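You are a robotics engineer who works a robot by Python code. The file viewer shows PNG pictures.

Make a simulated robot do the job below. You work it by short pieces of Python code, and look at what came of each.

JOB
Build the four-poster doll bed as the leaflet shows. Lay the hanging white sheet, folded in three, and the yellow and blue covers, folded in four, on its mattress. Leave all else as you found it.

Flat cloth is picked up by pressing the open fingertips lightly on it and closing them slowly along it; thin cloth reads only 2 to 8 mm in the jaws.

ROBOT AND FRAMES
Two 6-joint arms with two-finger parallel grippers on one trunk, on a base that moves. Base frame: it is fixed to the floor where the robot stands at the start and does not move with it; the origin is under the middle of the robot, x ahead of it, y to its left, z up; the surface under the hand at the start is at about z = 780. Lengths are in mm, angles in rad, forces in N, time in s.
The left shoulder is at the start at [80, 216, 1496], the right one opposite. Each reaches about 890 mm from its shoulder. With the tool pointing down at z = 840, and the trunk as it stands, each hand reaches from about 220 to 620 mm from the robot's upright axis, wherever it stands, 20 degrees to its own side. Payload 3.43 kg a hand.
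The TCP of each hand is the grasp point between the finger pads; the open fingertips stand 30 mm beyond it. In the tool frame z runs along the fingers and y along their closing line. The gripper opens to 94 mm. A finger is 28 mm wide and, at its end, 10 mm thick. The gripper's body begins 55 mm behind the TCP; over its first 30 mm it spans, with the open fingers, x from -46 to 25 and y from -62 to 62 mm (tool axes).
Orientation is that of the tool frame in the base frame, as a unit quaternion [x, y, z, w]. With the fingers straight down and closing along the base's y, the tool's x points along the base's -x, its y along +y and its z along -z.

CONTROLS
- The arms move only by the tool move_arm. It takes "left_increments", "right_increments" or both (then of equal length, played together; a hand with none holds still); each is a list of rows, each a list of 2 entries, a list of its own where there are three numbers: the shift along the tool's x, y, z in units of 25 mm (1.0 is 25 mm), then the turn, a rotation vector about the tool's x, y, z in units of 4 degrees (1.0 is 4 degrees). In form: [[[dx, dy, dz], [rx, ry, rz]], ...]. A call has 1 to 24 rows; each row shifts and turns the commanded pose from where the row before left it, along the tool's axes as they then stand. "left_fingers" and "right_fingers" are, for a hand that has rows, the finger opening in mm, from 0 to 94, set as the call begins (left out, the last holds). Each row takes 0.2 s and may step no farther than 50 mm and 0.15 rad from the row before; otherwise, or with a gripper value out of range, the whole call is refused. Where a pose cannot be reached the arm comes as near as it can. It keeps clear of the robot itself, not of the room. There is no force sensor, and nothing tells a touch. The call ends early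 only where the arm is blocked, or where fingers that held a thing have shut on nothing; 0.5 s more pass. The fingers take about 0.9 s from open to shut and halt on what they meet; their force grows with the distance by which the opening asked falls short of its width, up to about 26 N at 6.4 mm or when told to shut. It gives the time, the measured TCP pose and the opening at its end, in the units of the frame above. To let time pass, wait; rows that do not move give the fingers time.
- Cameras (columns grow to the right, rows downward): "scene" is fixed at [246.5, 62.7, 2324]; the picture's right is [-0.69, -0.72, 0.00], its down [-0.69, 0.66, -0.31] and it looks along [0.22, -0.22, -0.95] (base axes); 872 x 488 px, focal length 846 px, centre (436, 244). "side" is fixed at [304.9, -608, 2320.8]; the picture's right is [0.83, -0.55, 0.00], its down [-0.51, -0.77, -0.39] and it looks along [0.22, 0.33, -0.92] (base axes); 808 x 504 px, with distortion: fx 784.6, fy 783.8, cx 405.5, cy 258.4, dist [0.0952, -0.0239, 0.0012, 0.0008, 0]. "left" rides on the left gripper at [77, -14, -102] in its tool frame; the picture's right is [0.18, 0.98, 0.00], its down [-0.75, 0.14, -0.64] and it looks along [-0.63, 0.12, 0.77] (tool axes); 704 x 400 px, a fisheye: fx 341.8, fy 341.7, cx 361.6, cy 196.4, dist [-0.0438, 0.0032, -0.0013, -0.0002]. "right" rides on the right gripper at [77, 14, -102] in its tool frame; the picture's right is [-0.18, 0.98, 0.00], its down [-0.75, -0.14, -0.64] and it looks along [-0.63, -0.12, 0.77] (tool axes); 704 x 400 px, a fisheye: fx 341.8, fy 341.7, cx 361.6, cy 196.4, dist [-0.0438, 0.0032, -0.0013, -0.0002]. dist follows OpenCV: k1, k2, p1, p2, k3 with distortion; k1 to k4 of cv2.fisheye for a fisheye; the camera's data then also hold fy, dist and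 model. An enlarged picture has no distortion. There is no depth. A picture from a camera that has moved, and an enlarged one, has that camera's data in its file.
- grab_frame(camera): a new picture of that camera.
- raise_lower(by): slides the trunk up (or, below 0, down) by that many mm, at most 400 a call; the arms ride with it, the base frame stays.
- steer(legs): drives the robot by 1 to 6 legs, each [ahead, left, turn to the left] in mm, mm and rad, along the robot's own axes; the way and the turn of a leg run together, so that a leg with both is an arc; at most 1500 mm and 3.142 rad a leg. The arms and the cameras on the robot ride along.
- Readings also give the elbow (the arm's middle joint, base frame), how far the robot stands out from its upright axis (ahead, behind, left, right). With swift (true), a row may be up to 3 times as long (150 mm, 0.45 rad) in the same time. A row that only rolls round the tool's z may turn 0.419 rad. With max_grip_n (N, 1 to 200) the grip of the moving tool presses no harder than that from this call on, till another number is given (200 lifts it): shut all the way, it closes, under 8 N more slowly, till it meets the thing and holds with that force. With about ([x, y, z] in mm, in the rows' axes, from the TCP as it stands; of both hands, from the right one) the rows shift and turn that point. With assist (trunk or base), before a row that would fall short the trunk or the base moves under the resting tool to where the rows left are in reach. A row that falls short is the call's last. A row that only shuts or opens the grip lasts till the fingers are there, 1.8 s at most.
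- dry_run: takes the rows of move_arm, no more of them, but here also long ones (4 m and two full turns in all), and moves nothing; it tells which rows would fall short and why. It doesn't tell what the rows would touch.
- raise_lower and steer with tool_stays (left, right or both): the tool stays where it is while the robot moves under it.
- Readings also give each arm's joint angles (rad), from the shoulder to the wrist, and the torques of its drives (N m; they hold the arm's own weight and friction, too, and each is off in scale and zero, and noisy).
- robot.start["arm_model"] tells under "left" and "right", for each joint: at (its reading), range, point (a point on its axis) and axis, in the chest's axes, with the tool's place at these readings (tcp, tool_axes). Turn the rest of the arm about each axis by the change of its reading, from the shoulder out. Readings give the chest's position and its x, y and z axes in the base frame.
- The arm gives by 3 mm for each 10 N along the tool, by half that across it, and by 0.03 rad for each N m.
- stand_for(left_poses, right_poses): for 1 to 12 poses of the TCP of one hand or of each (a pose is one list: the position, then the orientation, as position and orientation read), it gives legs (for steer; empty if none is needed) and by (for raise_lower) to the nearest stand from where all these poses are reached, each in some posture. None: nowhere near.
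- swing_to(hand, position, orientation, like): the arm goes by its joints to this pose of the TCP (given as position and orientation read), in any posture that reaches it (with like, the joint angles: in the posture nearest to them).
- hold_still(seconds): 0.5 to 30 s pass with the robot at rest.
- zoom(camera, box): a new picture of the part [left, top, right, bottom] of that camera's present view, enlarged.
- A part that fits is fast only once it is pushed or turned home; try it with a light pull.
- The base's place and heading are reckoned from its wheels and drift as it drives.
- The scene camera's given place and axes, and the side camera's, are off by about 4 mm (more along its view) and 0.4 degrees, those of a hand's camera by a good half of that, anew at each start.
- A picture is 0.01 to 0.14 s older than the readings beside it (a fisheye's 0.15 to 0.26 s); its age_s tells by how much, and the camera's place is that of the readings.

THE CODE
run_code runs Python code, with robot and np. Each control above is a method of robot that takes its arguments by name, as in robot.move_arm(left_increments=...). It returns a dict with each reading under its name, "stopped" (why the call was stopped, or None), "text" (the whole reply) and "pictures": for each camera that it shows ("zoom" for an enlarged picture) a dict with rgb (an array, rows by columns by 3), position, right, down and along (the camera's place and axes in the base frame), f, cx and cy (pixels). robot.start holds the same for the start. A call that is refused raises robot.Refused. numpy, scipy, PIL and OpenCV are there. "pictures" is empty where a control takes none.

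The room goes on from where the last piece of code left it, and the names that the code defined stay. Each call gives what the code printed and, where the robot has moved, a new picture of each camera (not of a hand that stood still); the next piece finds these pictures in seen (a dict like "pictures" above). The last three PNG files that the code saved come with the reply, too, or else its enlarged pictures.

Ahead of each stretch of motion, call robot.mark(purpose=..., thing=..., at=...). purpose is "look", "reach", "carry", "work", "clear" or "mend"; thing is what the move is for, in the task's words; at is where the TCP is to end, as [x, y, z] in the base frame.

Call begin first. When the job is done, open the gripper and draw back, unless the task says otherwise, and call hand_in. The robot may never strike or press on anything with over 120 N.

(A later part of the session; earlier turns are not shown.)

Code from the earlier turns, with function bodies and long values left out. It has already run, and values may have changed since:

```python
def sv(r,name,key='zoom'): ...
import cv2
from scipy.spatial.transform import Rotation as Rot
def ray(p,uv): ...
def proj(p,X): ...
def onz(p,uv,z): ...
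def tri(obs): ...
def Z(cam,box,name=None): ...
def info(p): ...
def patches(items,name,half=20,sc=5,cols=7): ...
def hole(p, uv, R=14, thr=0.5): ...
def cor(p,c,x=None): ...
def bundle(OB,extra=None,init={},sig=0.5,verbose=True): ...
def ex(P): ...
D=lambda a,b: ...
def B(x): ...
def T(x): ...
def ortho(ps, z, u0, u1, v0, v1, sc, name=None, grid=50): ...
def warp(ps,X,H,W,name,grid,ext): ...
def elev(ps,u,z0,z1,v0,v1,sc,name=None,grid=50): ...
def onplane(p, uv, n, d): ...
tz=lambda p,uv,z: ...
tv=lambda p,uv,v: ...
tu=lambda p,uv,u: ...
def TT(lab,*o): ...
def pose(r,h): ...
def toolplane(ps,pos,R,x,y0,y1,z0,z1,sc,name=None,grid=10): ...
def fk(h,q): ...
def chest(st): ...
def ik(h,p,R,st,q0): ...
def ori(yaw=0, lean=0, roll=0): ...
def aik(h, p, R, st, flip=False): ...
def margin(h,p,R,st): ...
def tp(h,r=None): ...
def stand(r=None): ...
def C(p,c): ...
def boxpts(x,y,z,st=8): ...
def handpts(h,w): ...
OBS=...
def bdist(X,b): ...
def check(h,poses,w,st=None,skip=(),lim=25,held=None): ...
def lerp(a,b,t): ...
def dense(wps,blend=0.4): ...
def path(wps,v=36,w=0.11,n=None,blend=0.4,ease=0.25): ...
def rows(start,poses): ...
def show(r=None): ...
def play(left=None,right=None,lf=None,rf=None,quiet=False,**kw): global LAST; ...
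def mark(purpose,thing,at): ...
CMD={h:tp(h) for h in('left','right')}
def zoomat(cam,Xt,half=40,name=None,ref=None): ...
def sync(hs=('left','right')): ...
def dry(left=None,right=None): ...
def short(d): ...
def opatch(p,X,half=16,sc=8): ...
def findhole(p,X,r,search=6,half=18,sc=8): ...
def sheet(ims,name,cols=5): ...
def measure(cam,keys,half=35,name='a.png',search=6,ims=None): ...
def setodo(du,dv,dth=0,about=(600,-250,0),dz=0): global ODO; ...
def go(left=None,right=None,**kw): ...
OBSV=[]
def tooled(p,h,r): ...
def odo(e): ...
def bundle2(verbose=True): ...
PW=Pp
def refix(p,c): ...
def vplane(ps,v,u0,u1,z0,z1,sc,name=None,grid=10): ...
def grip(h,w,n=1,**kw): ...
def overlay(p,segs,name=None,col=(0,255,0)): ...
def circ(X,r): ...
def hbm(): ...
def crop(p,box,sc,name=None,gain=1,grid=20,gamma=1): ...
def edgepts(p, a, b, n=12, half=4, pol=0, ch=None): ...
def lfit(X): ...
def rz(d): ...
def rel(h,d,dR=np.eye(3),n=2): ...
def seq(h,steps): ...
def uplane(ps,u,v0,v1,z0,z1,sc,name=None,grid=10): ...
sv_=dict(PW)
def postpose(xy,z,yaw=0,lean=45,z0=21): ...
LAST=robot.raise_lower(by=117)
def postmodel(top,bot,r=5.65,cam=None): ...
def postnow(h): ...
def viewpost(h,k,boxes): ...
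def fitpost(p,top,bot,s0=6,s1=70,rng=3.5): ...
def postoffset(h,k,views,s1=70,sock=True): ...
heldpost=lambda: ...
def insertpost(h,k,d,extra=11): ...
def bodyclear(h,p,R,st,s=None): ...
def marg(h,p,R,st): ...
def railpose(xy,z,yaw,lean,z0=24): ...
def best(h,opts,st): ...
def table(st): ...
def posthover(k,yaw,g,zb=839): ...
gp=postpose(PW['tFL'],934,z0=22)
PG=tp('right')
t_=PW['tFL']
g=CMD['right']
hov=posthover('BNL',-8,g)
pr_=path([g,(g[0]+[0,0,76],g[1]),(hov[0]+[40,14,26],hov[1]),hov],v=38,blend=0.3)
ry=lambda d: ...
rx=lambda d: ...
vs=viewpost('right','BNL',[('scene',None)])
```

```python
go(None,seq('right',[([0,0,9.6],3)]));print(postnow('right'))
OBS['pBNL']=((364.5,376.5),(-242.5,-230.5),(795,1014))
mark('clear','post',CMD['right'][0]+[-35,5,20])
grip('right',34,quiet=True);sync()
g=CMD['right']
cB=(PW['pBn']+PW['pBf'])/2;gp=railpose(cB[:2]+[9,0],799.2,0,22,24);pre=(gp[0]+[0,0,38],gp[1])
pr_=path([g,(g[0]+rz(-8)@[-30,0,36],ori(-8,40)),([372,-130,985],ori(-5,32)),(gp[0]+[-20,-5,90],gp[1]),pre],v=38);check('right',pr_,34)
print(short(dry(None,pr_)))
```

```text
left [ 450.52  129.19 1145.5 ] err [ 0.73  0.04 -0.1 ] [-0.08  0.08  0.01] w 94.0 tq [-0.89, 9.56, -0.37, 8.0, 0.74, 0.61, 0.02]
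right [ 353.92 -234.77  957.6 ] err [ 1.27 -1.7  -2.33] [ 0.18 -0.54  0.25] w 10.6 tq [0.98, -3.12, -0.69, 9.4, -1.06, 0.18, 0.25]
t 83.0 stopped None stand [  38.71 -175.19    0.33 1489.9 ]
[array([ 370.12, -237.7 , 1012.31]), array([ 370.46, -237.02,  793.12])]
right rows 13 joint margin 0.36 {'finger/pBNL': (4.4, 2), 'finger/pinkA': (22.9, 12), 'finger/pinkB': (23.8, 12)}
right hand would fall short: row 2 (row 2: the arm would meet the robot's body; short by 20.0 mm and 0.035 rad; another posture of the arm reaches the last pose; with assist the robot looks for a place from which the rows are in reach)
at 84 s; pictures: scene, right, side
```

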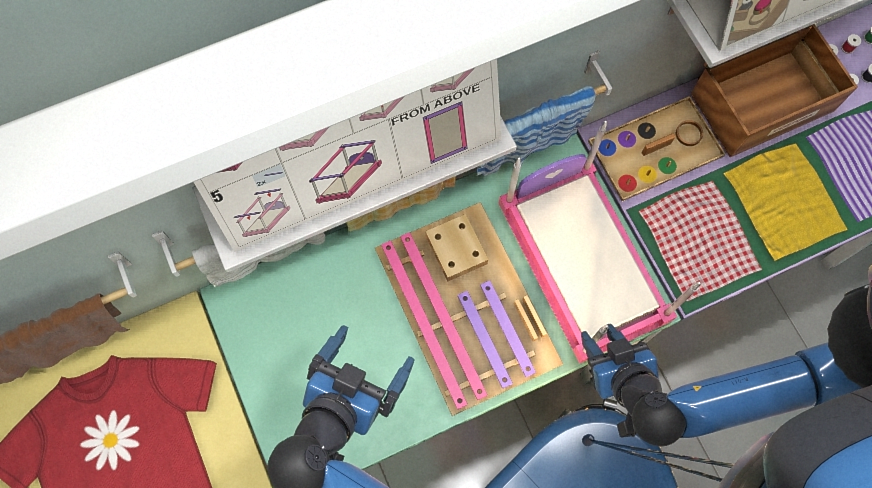

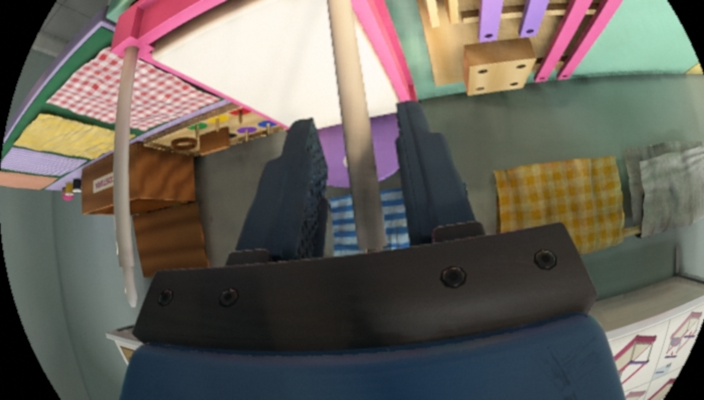

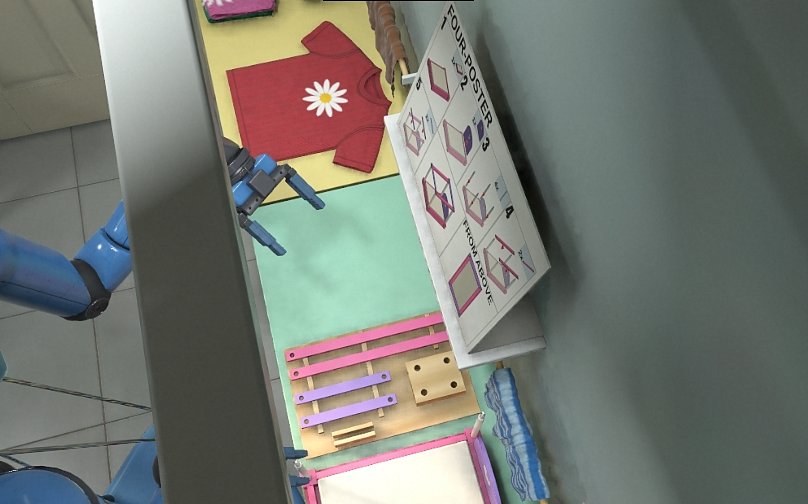

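```python
pr_=path([g,(g[0]+[-2,0,108],g[1]),([420,-130,1040],ori(-5,34)),(gp[0]+[-15,-5,100],gp[1]),pre],v=40,blend=0.25);check('right',pr_,34)
check('right',[gp],29)
print(short(dry(None,pr_)))
mark('reach','pink rail',pre[0]);go(None,pr_,rf=30)
def tipfind(p,X):
    im=opatch(p,X,10,12).astype(np.float32).min(2)
    yy,xx=np.mgrid[-30:31,-30:31];r_=np.hypot(xx,yy)/12
    K=(r_<1.35)/(r_<1.35).sum()-((r_>1.6)&(r_<2.4))/((r_>1.6)&(r_<2.4)).sum()
    c=cv2.filter2D(im,-1,K.astype(np.float32));yy,xx=np.mgrid[:240,:240];c[np.hypot(xx-120,yy-120)>60]=-1e9
    i,j=np.unravel_index(c.argmax(),c.shape);o=np.ascontiguousarray(opatch(p,X,10,12));cv2.circle(o,(int(j),int(i)),17,(0,255,0),1)
    return np.array([X[0]+10-i/12,X[1]+10-j/12,X[2]]),o
TIP={'BFL':np.array([687,-239,1013.4]),'BFR':np.array([687,-405,1013.4]),'BNL':np.array([370.5,-236.5,1013.4]),'BNR':np.array([370,-402.5,1013.4])}
def tips(items,name='a.png'):
    ims=[];out={}
    for c,k in items:
        p=C(zoomat(c,TIP[k],41),c);Y,im=tipfind(p,TIP[k]);cv2.putText(im,c+k,(2,14),0,0.5,(255,255,0),1);ims.append(im);print(c,k,Y);out[c,k]=Y
    sheet(ims,name,3);return out
tt=tips([('scene',k) for k in TIP]+[('side','BFL'),('side','BNL')])
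ims=[];Mr=measure('right',['pBf','pAf'],ims=ims,name='b.png',search=4)
```

```text
right rows 15 joint margin 0.18 {'finger/pBNL': (10.2, 2), 'finger/pinkA': (22.9, 14), 'finger/pinkB': (23.8, 14)}
right rows 1 joint margin 0.36 {'finger/table': (8.8, 0), 'finger/board': (3.8, 0), 'finger/pinkA': (4.7, 0), 'finger/pinkB': (4.3, 0), 'finger/purA': (12.8, 0)}
every row is in reach
left [ 450.29  129.54 1145.2 ] err [ 0.6  0.1 -0.3] [-0.05  0.01 -0.13] w 94.0 tq [-0.91, 9.23, -0.08, 7.54, 0.78, 0.62, 0.02]
right [542.87 -33.48 857.9 ] err [-0.6  -0.31 -1.55] [-0.27  0.45  0.13] w 29.6 tq [1.34, 13.47, -0.82, 8.63, -0.04, 0.16, 0.17]
t 87.2 stopped None stand [  38.33 -174.69    0.33 1490.2 ]
scene BFL [ 687.33 -239.   1013.4 ]
scene BFR [ 687.17 -404.67 1013.4 ]
scene BNL [ 370.42 -236.33 1013.4 ]
scene BNR [ 371.  -406.  1013.4]
side BFL [ 687.42 -239.   1013.4 ]
side BNL [ 370.5  -236.58 1013.4 ]
right pBf [698.36 -32.23] d [-3.06  0.85] score 23
right pAf [701.39   8.01] d [0.12 1.72] score 0
at 87 s; pictures: scene, right, side, a.png, b.png
```

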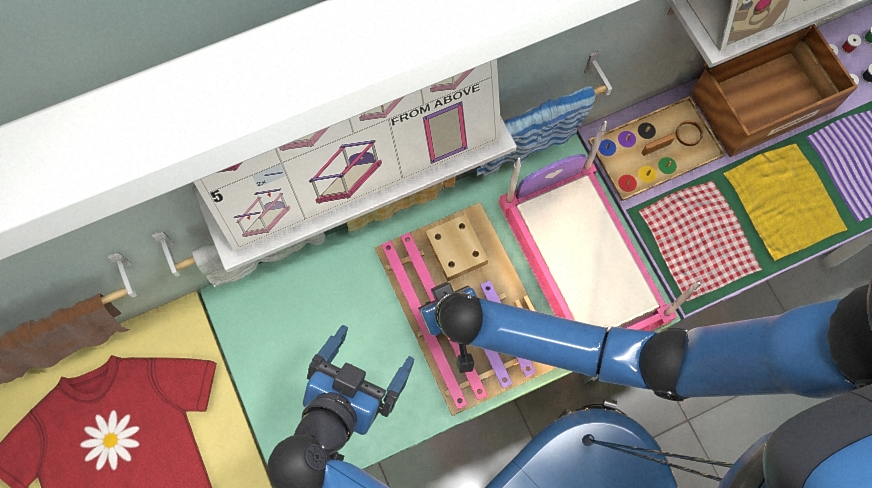

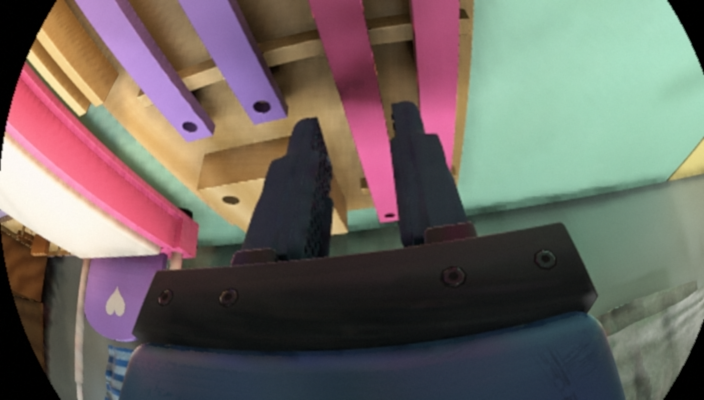

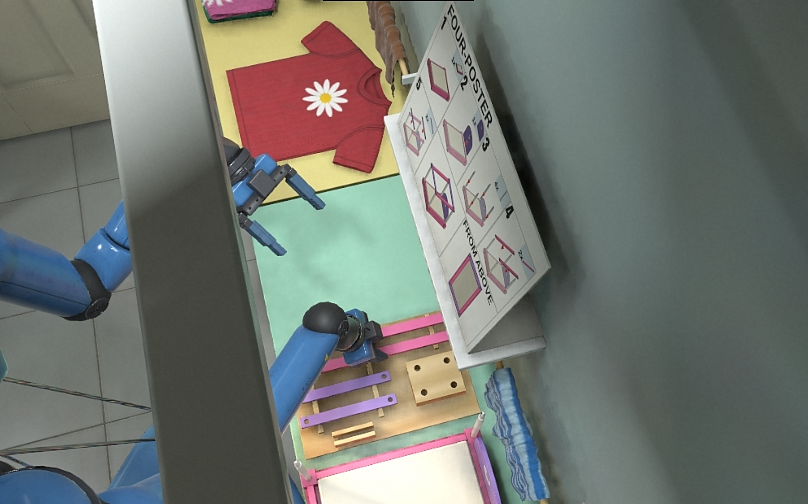

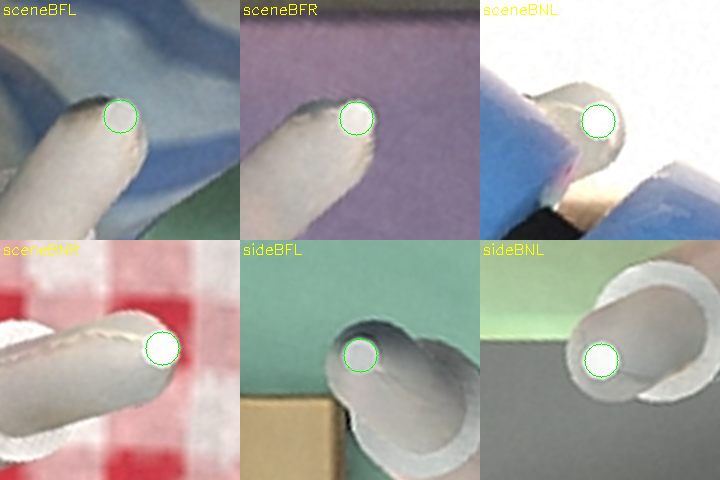

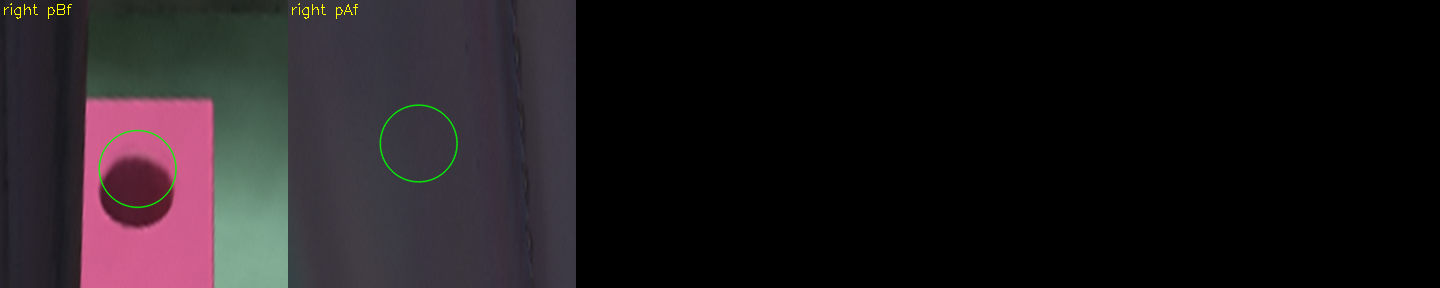

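```python
for k,x in dict(BFL=(687.4,-239.0),BFR=(687.2,-404.7),BNL=(370.45,-236.45),BNR=(371,-406.0)).items(): TIP[k][:2]=x
ims=[];Mr=measure('right',['uAf','uBf','pBf'],ims=ims,name='b.png',search=8,half=45)
za=C(Z('right',[230,0,490,240]),'right')
ortho([za],803.2,490,730,-100,30,5,'a.png',grid=10);print(T(za['position']))
```

```text
right uAf [550.07 -81.07] d [-1.41  2.13] score 91
right uBf [ 550.45 -126.93] d [-1.45  3.28] score 105
right pBf [695.46 -32.15] d [-5.96  0.94] score 105
[439.4  -18.72 922.3 ]
at 87 s; pictures: b.png, a.png
```

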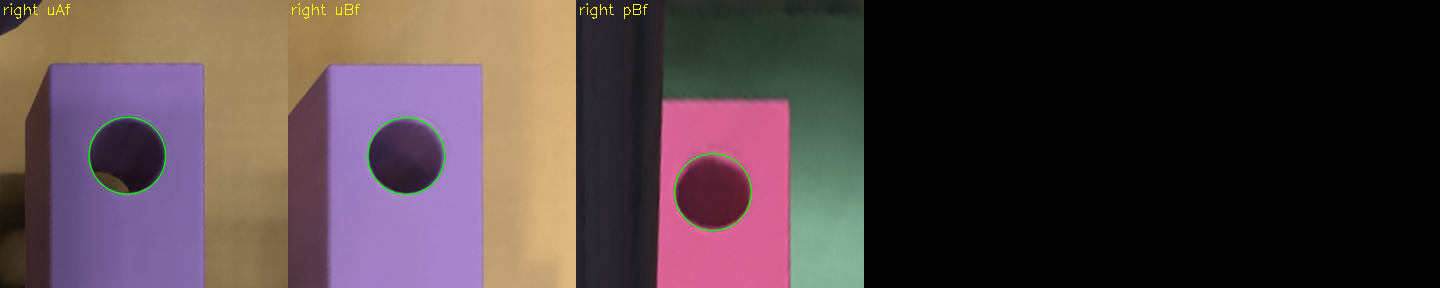

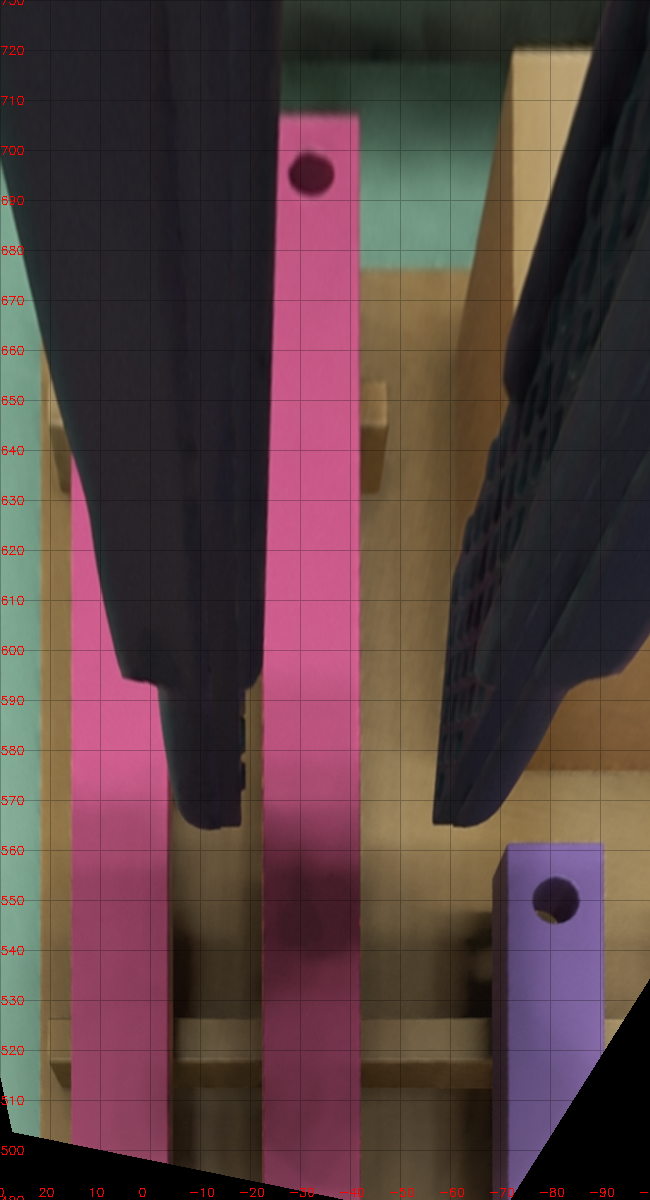

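```python
for c,p,k,uv in Mr: OBSV.append((c,p,k,uv,1,1.5))
keep=dict(PW);PW.update({k:sv_[k] for k in('BFL','BFR','BNL','BNR')})
cal2,ep2,Pp2=bundle2();PW=keep
```

```text
cost 34.38597632831038 267 max 2.524682409563265 239
scene [ 0.28 -1.09  0.74  4.67  3.84 -2.95] [2.02 2.06 1.66 1.33 1.33 1.26]
side [-0.87 -1.55 -1.28 -0.08  4.81  0.95] [2.28 2.27 1.75 1.54 1.52 1.3 ]
left [ 1.13 -0.24  1.29  0.83  0.02 -3.37] [0.2  0.56 0.59 1.15 1.08 1.04]
right [ 1.16  0.16  4.52 -2.71 -2.08 -0.1 ] [0.22 0.56 0.58 1.4  1.26 1.  ]
epoch 1 [-0.25 -3.2   0.86] [0.67 0.57 1.53]
left [-0.26  0.04  0.25 -0.42 -0.51  0.2 ]
left [ 0.13 -0.23 -0.06  0.69  0.41  0.22]
left [ 0.18  0.2  -0.01 -0.31  0.19 -0.43]
right [-0.21 -0.35  0.26  0.79 -1.01  0.12]
right [ 0.61  0.02 -0.13  0.11  2.18  0.12]
right [-0.23 -0.32  0.25  0.27 -1.08 -0.48]
right [-0.16  1.01 -0.9  -1.82 -0.02  0.12]
tool [ 13.58  29.74   0.65  24.5  -63.91  21.46  39.16]
BFL [ 699.31 -239.39  823.67] [0.67 0.53 0.79]
BFR [ 699.52 -405.57  823.71] [0.73 0.6  0.79]
BNL [ 382.96 -239.76  823.68] [0.67 0.49 0.78]
BNR [ 383.05 -405.89  823.69] [0.74 0.57 0.79]
pAf [701.51   6.4  802.08] [0.74 0.53 0.79]
pAn [385.08   6.16 802.11] [0.7  0.52 0.8 ]
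pBf [701.67 -33.11 802.  ] [0.73 0.52 0.8 ]
pBn [385.16 -33.29 802.11] [0.69 0.5  0.8 ]
tFL [ 677.43  -85.92 1004.03] [0.73 0.59 0.72]
tFR [ 677.79 -135.89 1004.03] [0.73 0.62 0.72]
tNL [ 617.85  -86.11 1004.04] [0.64 0.51 0.71]
tNR [ 617.97 -135.71 1004.04] [0.63 0.54 0.71]
uAf [551.46 -83.29 802.13] [0.66 0.47 0.79]
uAn [385.15 -83.38 802.12] [0.67 0.48 0.79]
uBf [ 551.92 -130.36  802.13] [0.65 0.47 0.79]
uBn [ 385.67 -130.57  802.1 ] [0.67 0.48 0.79]
at 87 s; pictures: none, as the robot has not moved
```

```python
sync(['right'])
gp=railpose(cB[:2]+[9,0.4],797.2,0,22,24)
mark('reach','pink rail',gp[0])
go(None,path([CMD['right'],gp],v=16));grip('right',0);sync(['right'])
PG=tp('right')
RAIL=[(np.array(x)+[-1,0.4,-2.5]-PG[0])@PG[1] for x in(PW['pBn'],PW['pBf'])]   # hole centres on the top face, tool frame
RUP=PG[1].T@[0,0,1]
def railnow(h):
    p,R=tp(h);return [R@x+p for x in RAIL]
def heldrail():
    a=(RAIL[1]-RAIL[0])/np.linalg.norm(RAIL[1]-RAIL[0]);s=np.cross(RUP,a)
    return np.vstack([np.linspace(RAIL[0]-12*a,RAIL[1]+12*a,40)+i*10*s-j*8*RUP for i in(-1,1) for j in(0,1)])
def railtarget(t0,t1,ztop,g):
    a=g[1]@(RAIL[1]-RAIL[0]);b=t1-t0
    dy=np.degrees(np.arctan2(b[1],b[0])-np.arctan2(a[1],a[0]));dy=(dy+180)%360-180
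    R=rz(dy)@g[1];c=(t0+t1)/2;c=np.r_[c[:2],ztop];return c-R@(RAIL[0]+RAIL[1])/2,R
del OBS['pinkB']
g=CMD['right'];hov=railtarget(TIP['BNR'],TIP['BFR'],1031,g)
pr_=path([g,(g[0]+[0,0,45],g[1]),([505,-95,1075],g[1]),([508,-200,1085],g[1]),(hov[0]+[-8,0,28],hov[1]),hov],v=40,blend=0.35)
OBS['cloths']=((703,745),(-395,312),(920,1066))
check('right',pr_,20,held=heldrail());print(short(dry(None,pr_)))
```

```text
left [ 450.01  129.44 1145.3 ] err [ 0.32  0.   -0.2 ] [0. 0. 0.] w 94.0 tq [-0.86, 9.24, -0.04, 7.79, 0.77, 0.64, 0.01]
right [543.18 -33.16 819.7 ] err [-0.28 -0.39  0.25] [-0.   -0.32  0.05] w 29.6 tq [0.8, 13.81, -0.71, 7.98, -0.03, 0.06, 0.14]
t 88.3 stopped None stand [  38.04 -174.79    0.33 1490.2 ]
left [ 450.1   129.47 1145.3 ] err [ 0.41  0.04 -0.2 ] [0. 0. 0.] w 94.0 tq [-0.96, 9.03, -0.12, 8.19, 0.75, 0.61, 0.03]
right [543.24 -33.03 819.3 ] err [-0.22 -0.26 -0.15] [-0.02 -0.21  0.04] w 19.0 tq [0.93, 14.82, -0.64, 7.79, -0.12, 0.14, 0.18]
t 89.0 stopped None stand [  38.04 -174.79    0.33 1490.2 ]
right rows 19 joint margin 0.17 {'finger/table': (17.9, 0), 'held/table': (24.0, 0), 'finger/board': (12.9, 0), 'held/board': (19.0, 0), 'finger/pinkA': (9.0, 0), 'held/pinkA': (18.7, 0), 'finger/purA': (20.0, 0), 'held/cloths': (4.0, 18), 'held/brR': (16.0, 18), 'held/rod': (22.2, 18), 'held/pBFR': (9.7, 18), 'held/pBNR': (9.2, 18)}
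every row is in reach
at 89 s; pictures: scene, right, side
```

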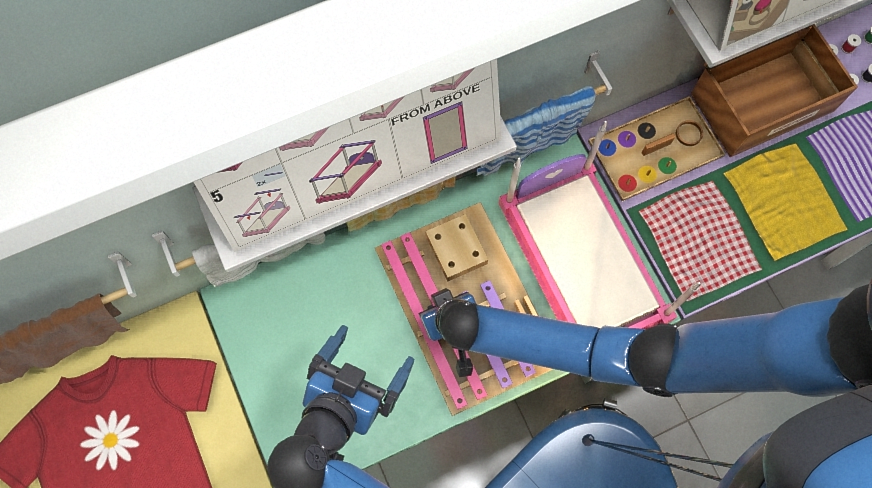

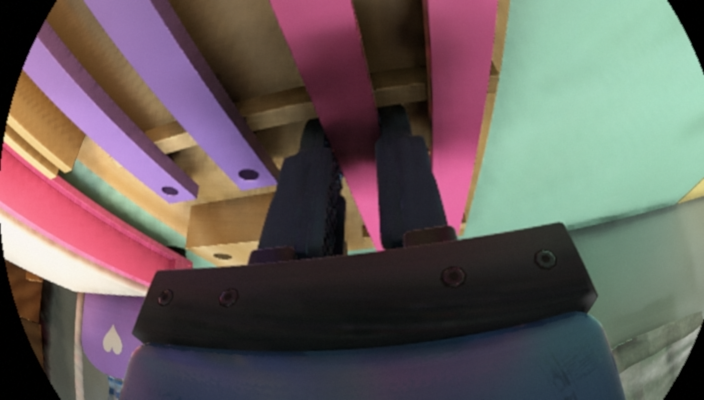

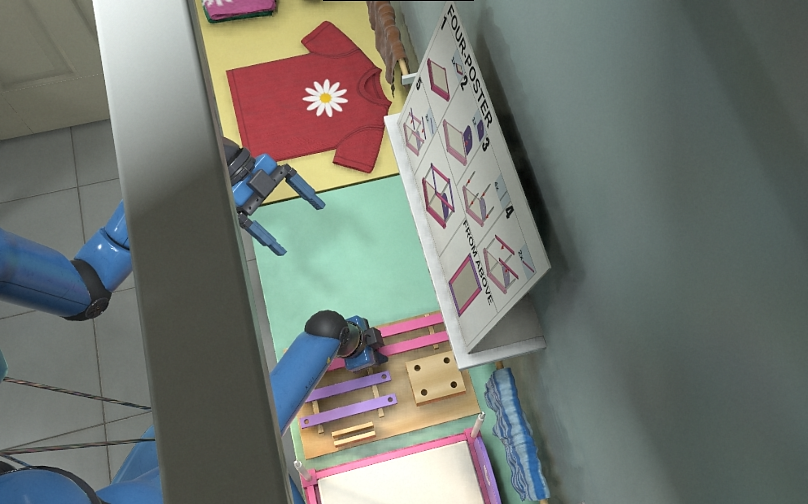

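```python
mark('carry','pink rail',hov[0]);go(None,pr_)
def railview(h,keys,cams=('scene',),name='a.png',r=4.8):
    H_=railnow(h);ims=[];out={}
    for X,k in zip(H_,keys):
        for c in cams:
            try: p=C(zoomat(c,X,41),c)
            except Exception as e: print(e);continue
            Y,s_,im=findhole(p,X,r,6);t=tz(p,proj(p,B(TIP[k])),X[2])[0]
            cv2.drawMarker(im,(int((X[1]+18-t[1])*8),int((X[0]+18-t[0])*8)),(0,255,255),cv2.MARKER_CROSS,12,1)
            cv2.putText(im,c+k,(2,14),0,0.5,(255,255,0),1);ims.append(im);out[c,k]=Y
            print(c,k,'model',X,'seen',Y[:2],'score %.0f'%s_,'to tip',(TIP[k]-Y)[:2])
    sheet(ims,name,len(ims));return out
o=railview('right',['BNR','BFR'])
za=C(Z('right',[300,170,440,300]),'right');overlay(za,[circ(railnow('right')[1],4.8),(circ(TIP['BFR'],1.5),(0,255,255))],'b.png');
```

```text
left [ 450.04  129.34 1145.3 ] err [ 0.35 -0.09 -0.2 ] [0. 0. 0.] w 94.0 tq [-0.78, 9.12, -0.21, 7.91, 0.74, 0.63, 0.01]
right [ 529.25 -406.13 1048.4 ] err [-0.64 -0.52 -1.2 ] [ 0.    0.11 -0.32] w 18.8 tq [0.76, 5.18, -0.64, 8.22, 0.38, 0.5, 0.18]
t 93.3 stopped None stand [  38.08 -174.88    0.33 1490.2 ]
scene BNR model [ 370.47 -405.63 1030.13] seen [ 371.65 -406.59] score 51 to tip [-0.65  0.59]
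scene BFR model [ 686.39 -406.1  1029.47] seen [ 687.76 -406.99] score 124 to tip [-0.56  2.29]
at 93 s; pictures: scene, right, side, a.png, b.png
```

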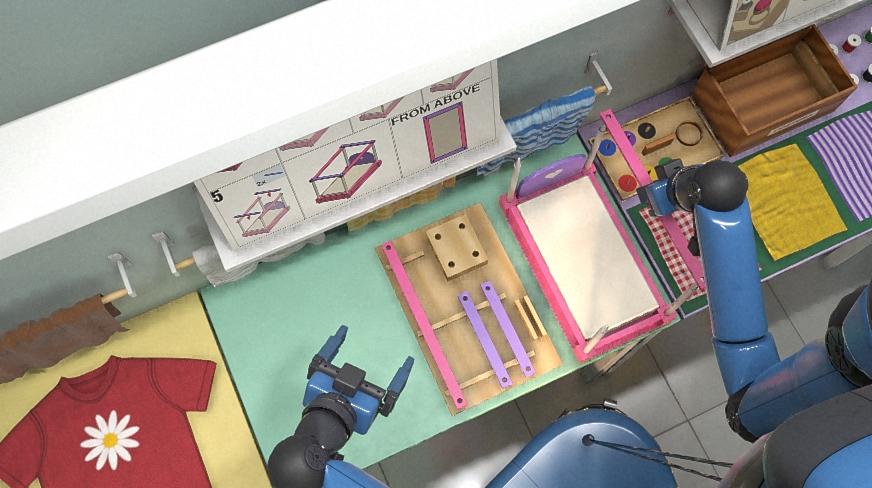

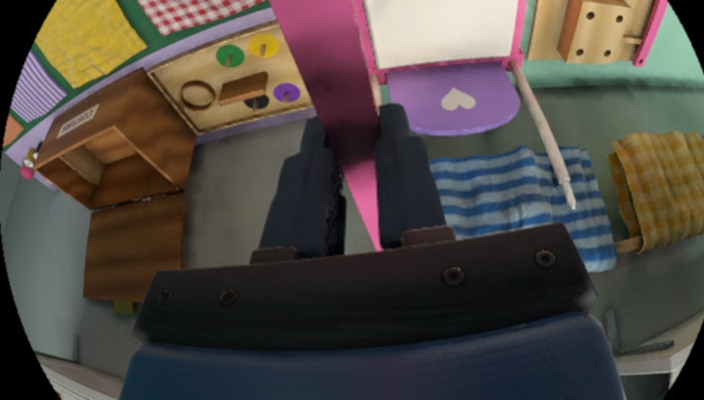

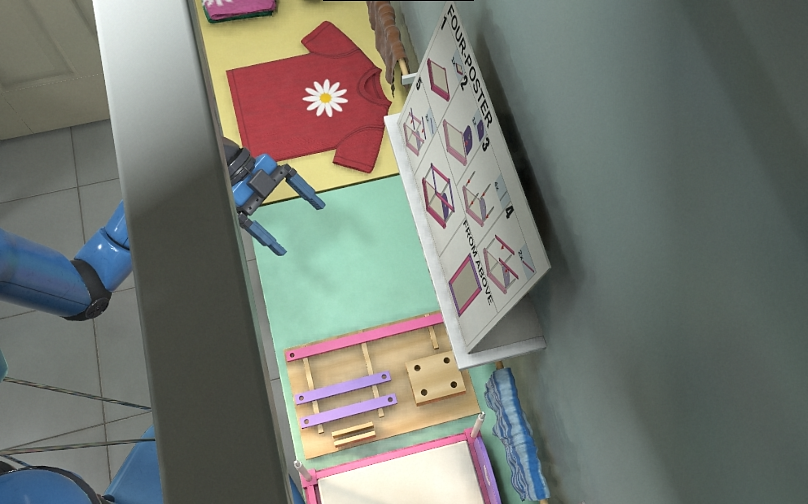

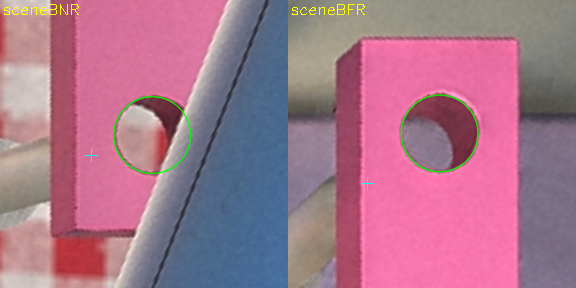

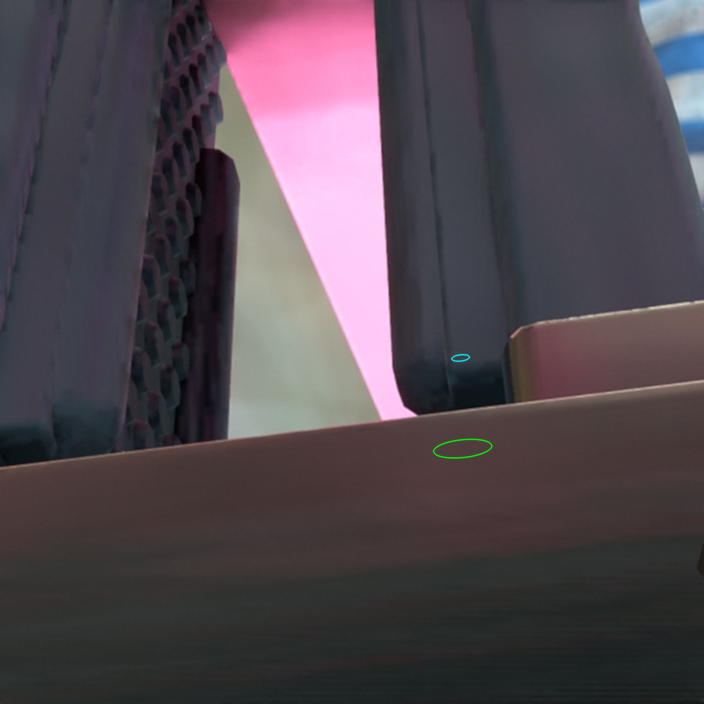

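```python
mark('carry','pink rail',CMD['right'][0]-[0,0,37])
go(None,seq('right',[([-0.35,1.0,-6],2,rz(0.3)),([0,0,-16],4)]));print(railnow('right'))
def endviews(keys,cam='scene',name='a.png',z=1005):
    ims=[]
    for k in keys:
        X=np.r_[TIP[k][:2],z];p=C(zoomat(cam,X,41),cam);uv=proj(p,B(X))[0].astype(int)
        ims.append(crop(p,(uv[0]-80,uv[1]-80,uv[0]+80,uv[1]+80),3.5,grid=1000))
    sheet(ims,name,len(ims))
endviews(['BNR','BFR'])
```

```text
left [ 449.6  129.4 1145.4] err [-0.09 -0.03 -0.1 ] [ 0.04 -0.06 -0.14] w 94.0 tq [-0.88, 9.09, -0.12, 7.98, 0.72, 0.62, 0.03]
right [ 528.27 -405.41 1027.6 ] err [-1.27 -0.8  -0.  ] [ 0.06 -0.1  -0.15] w 18.8 tq [0.89, 4.57, -0.66, 7.56, 0.3, 0.26, 0.2]
t 94.9 stopped None stand [  37.35 -174.92    0.33 1490.2 ]
[array([ 369.55, -406.2 , 1008.72]), array([ 685.46, -404.06, 1009.26])]
at 95 s; pictures: scene, right, side, a.png
```

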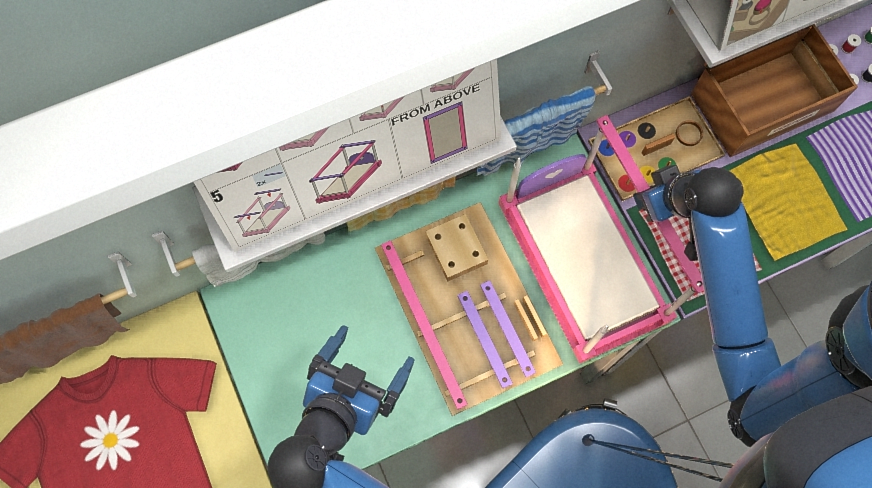

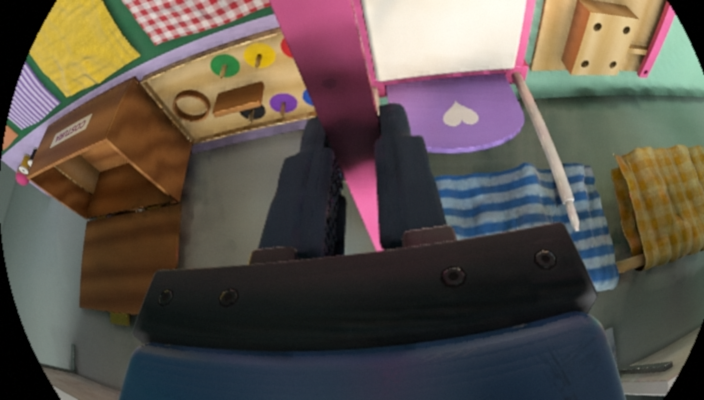

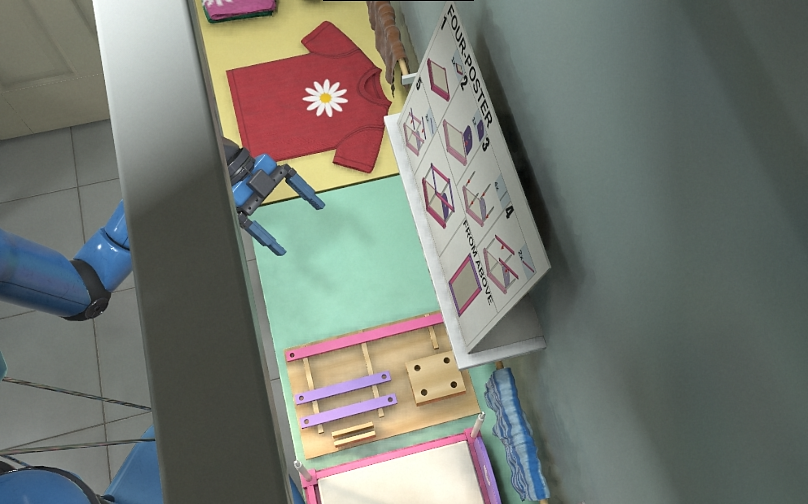

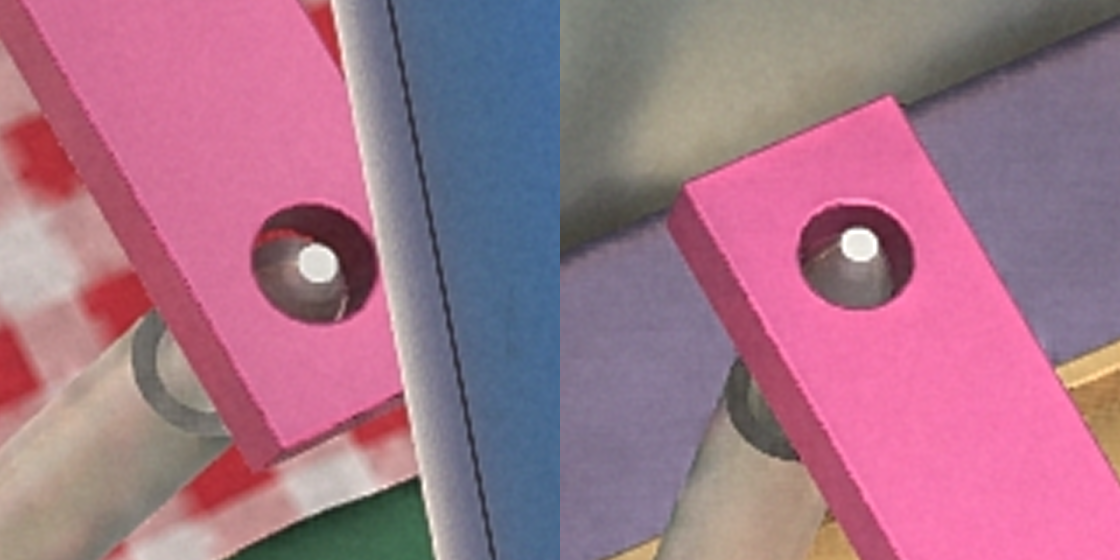

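```python
mark('work','pink rail',CMD['right'][0]-[0,0,18])
go(None,seq('right',[([0,0,-14],4)]));print(railnow('right'))
go(None,seq('right',[([0,0,-9],3)]));print(railnow('right'))
endviews(['BNR','BFR'],z=995)
```

```text
left [ 448.84  129.14 1145.7 ] err [-0.85 -0.29  0.2 ] [ 0.04 -0.06 -0.14] w 94.0 tq [-0.76, 9.33, -0.06, 7.92, 0.72, 0.67, 0.0]
right [ 527.76 -405.48 1013.5 ] err [-1.78 -0.87 -0.1 ] [ 0.08  0.49 -0.13] w 18.8 tq [0.3, 5.61, -0.72, 8.12, 0.44, 0.95, 0.17]
t 96.0 stopped None stand [  36.66 -175.05    0.33 1490.1 ]
[array([ 368.86, -406.33,  996.27]), array([ 684.76, -404.07,  993.53])]
left [ 447.03  129.79 1146.2 ] err [-2.66  0.35  0.7 ] [-0.02 -0.26 -0.08] w 94.0 tq [-1.03, 8.71, -0.07, 7.65, 0.72, 0.67, -0.01]
right [ 525.03 -404.62 1010.6 ] err [-4.51 -0.01  6.  ] [-0.01 -0.34 -0.16] w 18.8 tq [0.62, 4.22, -0.68, 3.09, 0.63, 1.33, 0.15]
t 96.7 stopped None stand [  33.96 -174.29    0.33 1490.4 ]
[array([ 366.4 , -405.4 ,  991.06]), array([ 682.31, -403.34,  992.92])]
at 97 s; pictures: scene, right, side, a.png
```

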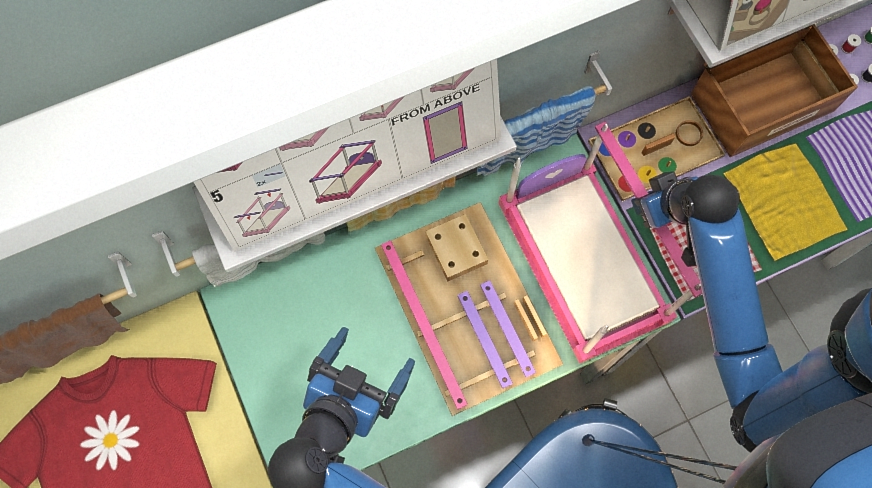

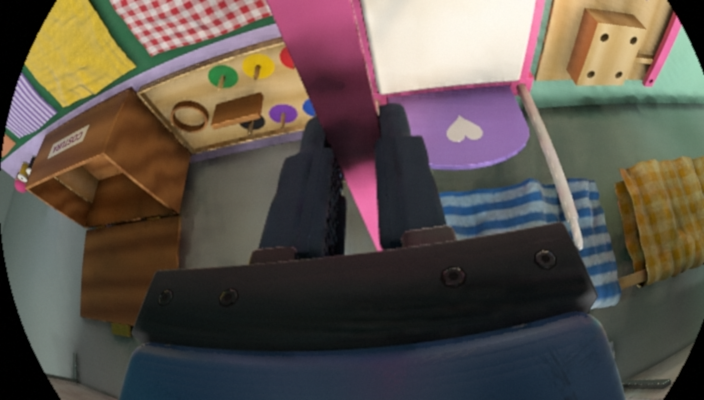

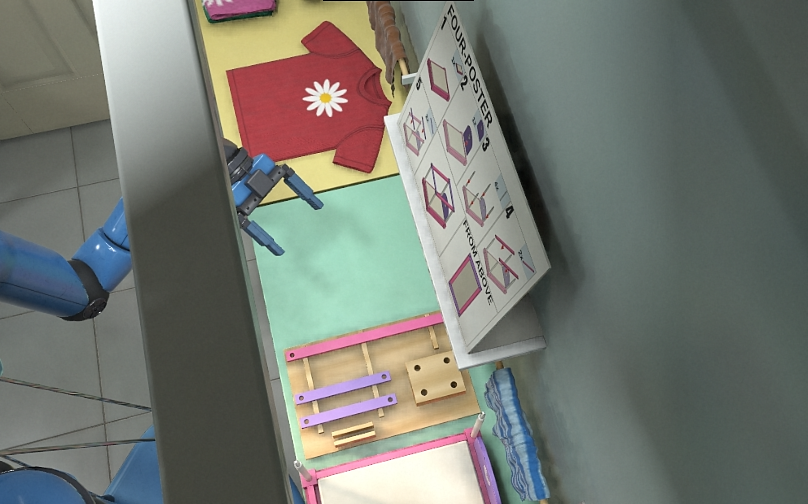

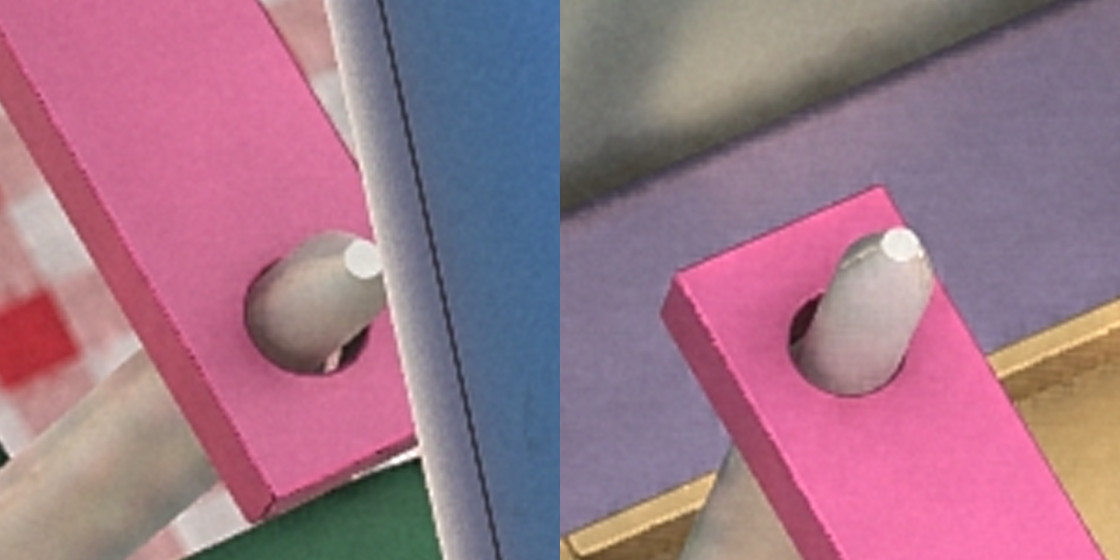

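```python
go(None,seq('right',[([0.6,0,6.5],2)]));print(railnow('right'))
OBS['railR']=((358,700),(-415.5,-395),(985,994))
mark('clear','pink rail',CMD['right'][0]+[0,0,50])
grip('right',32,quiet=True);sync();g=CMD['right']
cA=(PW['pAn']+PW['pAf'])/2;gp=railpose(cA[:2]+[9,0.4],797.2,0,25,24.5);pre=(gp[0]+[0,0,38],gp[1])
pr_=path([g,(g[0]+[0,0,70],g[1]),([530,-200,1075],ori(0,23)),(gp[0]+[-5,-25,130],gp[1]),pre],v=42,blend=0.35);check('right',pr_,32);check('right',[gp],32)
mark('reach','pink rail',pre[0]);go(None,pr_,rf=34)
ims=[];Mr=measure('right',['uAf','pAf'],ims=ims,name='b.png',search=8,half=45)
tt=tips([('scene',k) for k in TIP]+[('side','BFL'),('side','BNL')])
```

```text
left [ 449.22  129.59 1145.5 ] err [-0.48  0.15  0.  ] [0. 0. 0.] w 94.0 tq [-0.97, 9.61, -0.32, 8.09, 0.75, 0.6, 0.05]
right [ 527.35 -405.2  1012.3 ] err [-2.79 -0.59  1.2 ] [ 0.11  0.27 -0.12] w 18.8 tq [-0.37, 5.26, -0.73, 7.56, 0.42, 1.15, 0.25]
t 97.4 stopped None stand [  36.94 -174.64    0.33 1490.1 ]
[array([ 368.52, -406.06,  994.46]), array([ 684.42, -403.75,  992.94])]
right rows 18 joint margin 0.24 {'finger/railR': (5.2, 0), 'finger/pinkA': (21.4, 17)}
right rows 1 joint margin 0.16 {'finger/table': (6.7, 0), 'finger/board': (1.7, 0), 'finger/pinkA': (5.4, 0)}
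left [ 450.17  129.6  1145.2 ] err [ 0.03  0.22 -0.3 ] [-0.05  0.01 -0.13] w 94.0 tq [-0.93, 9.18, -0.16, 7.6, 0.78, 0.58, -0.02]
right [542.54   6.4  858.2 ] err [ 0.55 -0.22  0.8 ] [ 0.04 -0.42  0.06] w 35.0 tq [0.48, 15.3, -0.78, 8.65, -0.18, 0.19, 0.18]
t 102.4 stopped None stand [  38.2  -174.63    0.33 1490.2 ]
right uAf [547.4  -78.36] d [-4.07  4.84] score 94
right pAf [706.81   3.73] d [ 5.55 -2.56] score 33
scene BFL [ 687.32 -238.92 1013.4 ]
scene BFR [ 683.45 -403.62 1013.4 ]
scene BNL [ 370.37 -236.37 1013.4 ]
scene BNR [ 368.75 -405.5  1013.4 ]
side BFL [ 687.48 -239.08 1013.4 ]
side BNL [ 370.45 -236.62 1013.4 ]
at 102 s; pictures: scene, right, side, b.png, a.png
```

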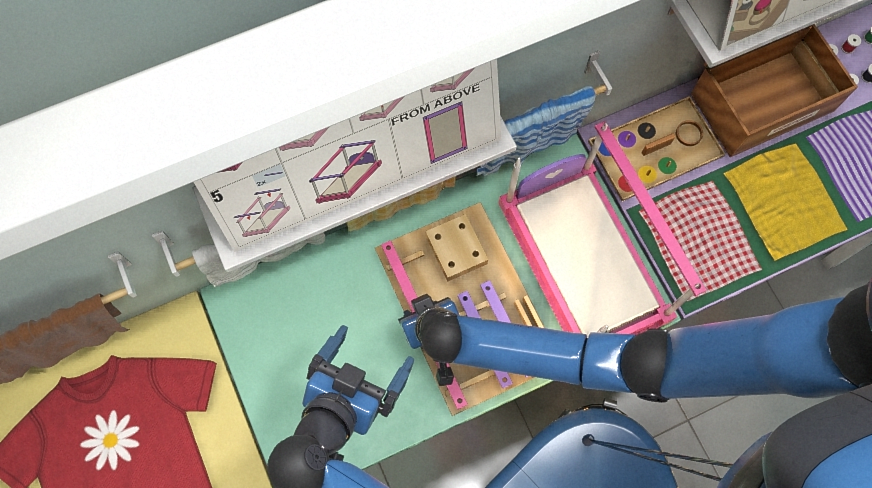

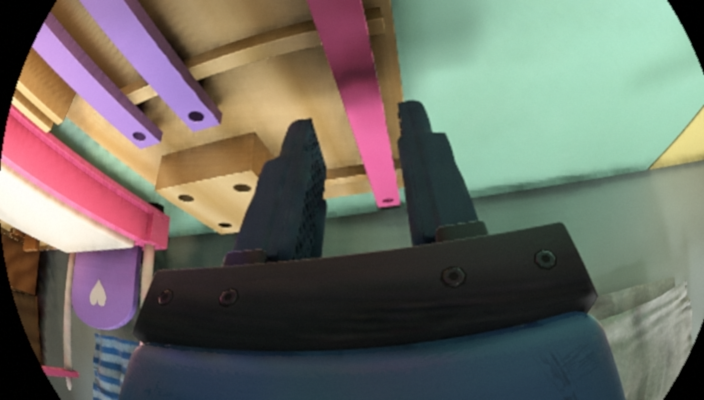

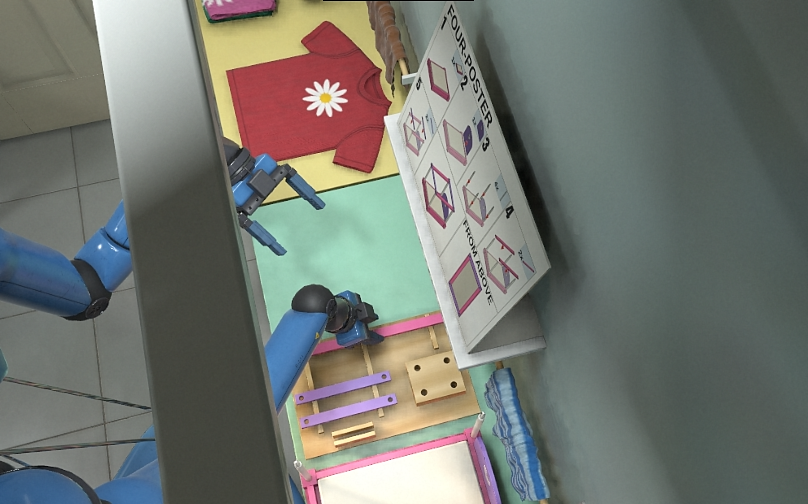

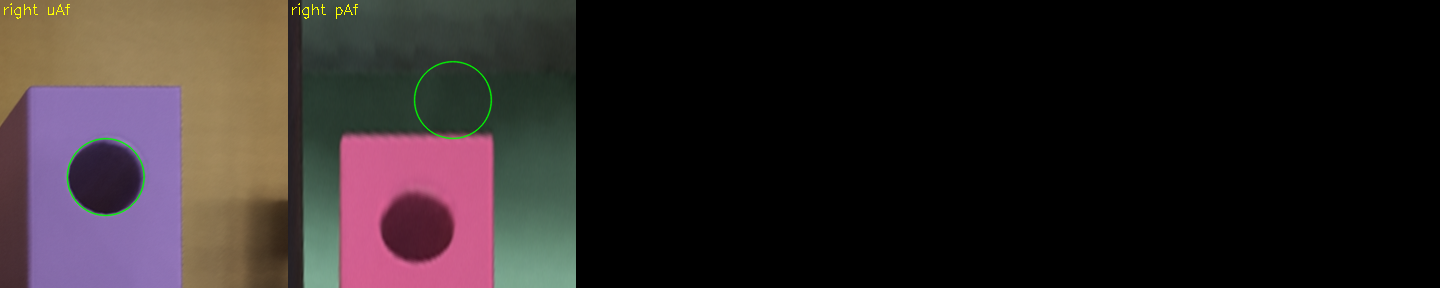

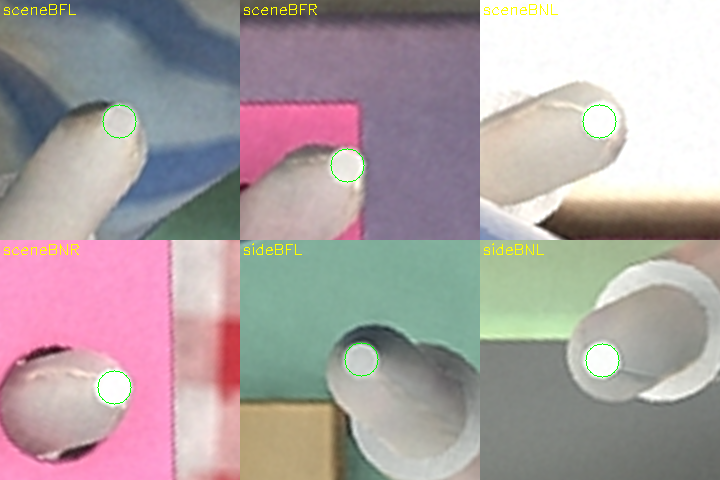

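```python
for k,x in dict(BFL=(687.4,-239.0),BFR=(683.45,-403.6),BNL=(370.4,-236.5),BNR=(368.75,-405.5)).items(): TIP[k][:2]=x
sync(['right'])
gp=railpose(cA[:2]+[9,0.6],797.8,0,25,24.5)
mark('reach','pink rail',gp[0])
go(None,path([CMD['right'],gp],v=16),quiet=True);grip('right',0);sync(['right'])
PG=tp('right')
RAIL=[(np.array(x)+[0,0.4,-0.7]-PG[0])@PG[1] for x in(PW['pAn'],PW['pAf'])];RUP=PG[1].T@[0,0,1]
del OBS['pinkA']
g=CMD['right'];hov=railtarget(TIP['BNL'],TIP['BFL'],1031,g)
pr_=path([g,(g[0]+[0,0,45],g[1]),([505,-95,1070],g[1]),(hov[0]+[-14,20,28],hov[1]),hov],v=40,blend=0.35)
check('right',pr_,20,held=heldrail())
mark('carry','pink rail',hov[0]);go(None,pr_)
o=railview('right',['BNL','BFL'],('scene','side'))
```

```text
left [ 450.1   129.47 1145.3 ] err [-0.03  0.09 -0.2 ] [0. 0. 0.] w 94.0 tq [-1.07, 9.24, -0.39, 7.79, 0.73, 0.6, 0.05]
right [542.56   6.94 820.1 ] err [0.58 0.12 0.1 ] [0.18 0.09 0.11] w 18.8 tq [0.83, 16.61, -0.77, 7.34, -0.21, 0.1, 0.2]
t 104.1 stopped None stand [  38.08 -174.88    0.33 1490.2 ]
right rows 14 joint margin 0.24 {'finger/table': (19.5, 0), 'finger/board': (14.5, 0), 'held/board': (21.6, 0), 'held/cloths': (4.1, 13), 'held/pBFL': (9.6, 13), 'held/pBNL': (9.8, 13), 'held/rod': (22.4, 13)}
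left [ 450.17  129.28 1145.3 ] err [ 0.03 -0.09 -0.2 ] [0. 0. 0.] w 94.0 tq [-1.08, 9.22, -0.09, 7.91, 0.75, 0.62, -0.01]
right [ 527.16 -237.69 1048.3 ] err [-0.96 -0.26 -0.3 ] [-0.08 -0.15 -0.14] w 18.8 tq [0.13, 5.87, -0.71, 8.99, -0.07, 0.45, 0.25]
t 107.3 stopped None stand [  38.24 -175.04    0.33 1490.2 ]
scene BNL model [ 370.07 -236.42 1030.31] seen [ 369.86 -236.28] score 111 to tip [ 0.54 -0.22]
side BNL model [ 370.07 -236.42 1030.31] seen [ 372.7  -239.85] score 6 to tip [-2.3   3.35]
scene BFL model [ 685.9  -239.66 1031.1 ] seen [ 685.79 -239.32] score 132 to tip [1.61 0.32]
side BFL model [ 685.9  -239.66 1031.1 ] seen [ 685.45 -238.35] score 115 to tip [ 1.95 -0.65]
at 107 s; pictures: scene, right, side, a.png
```

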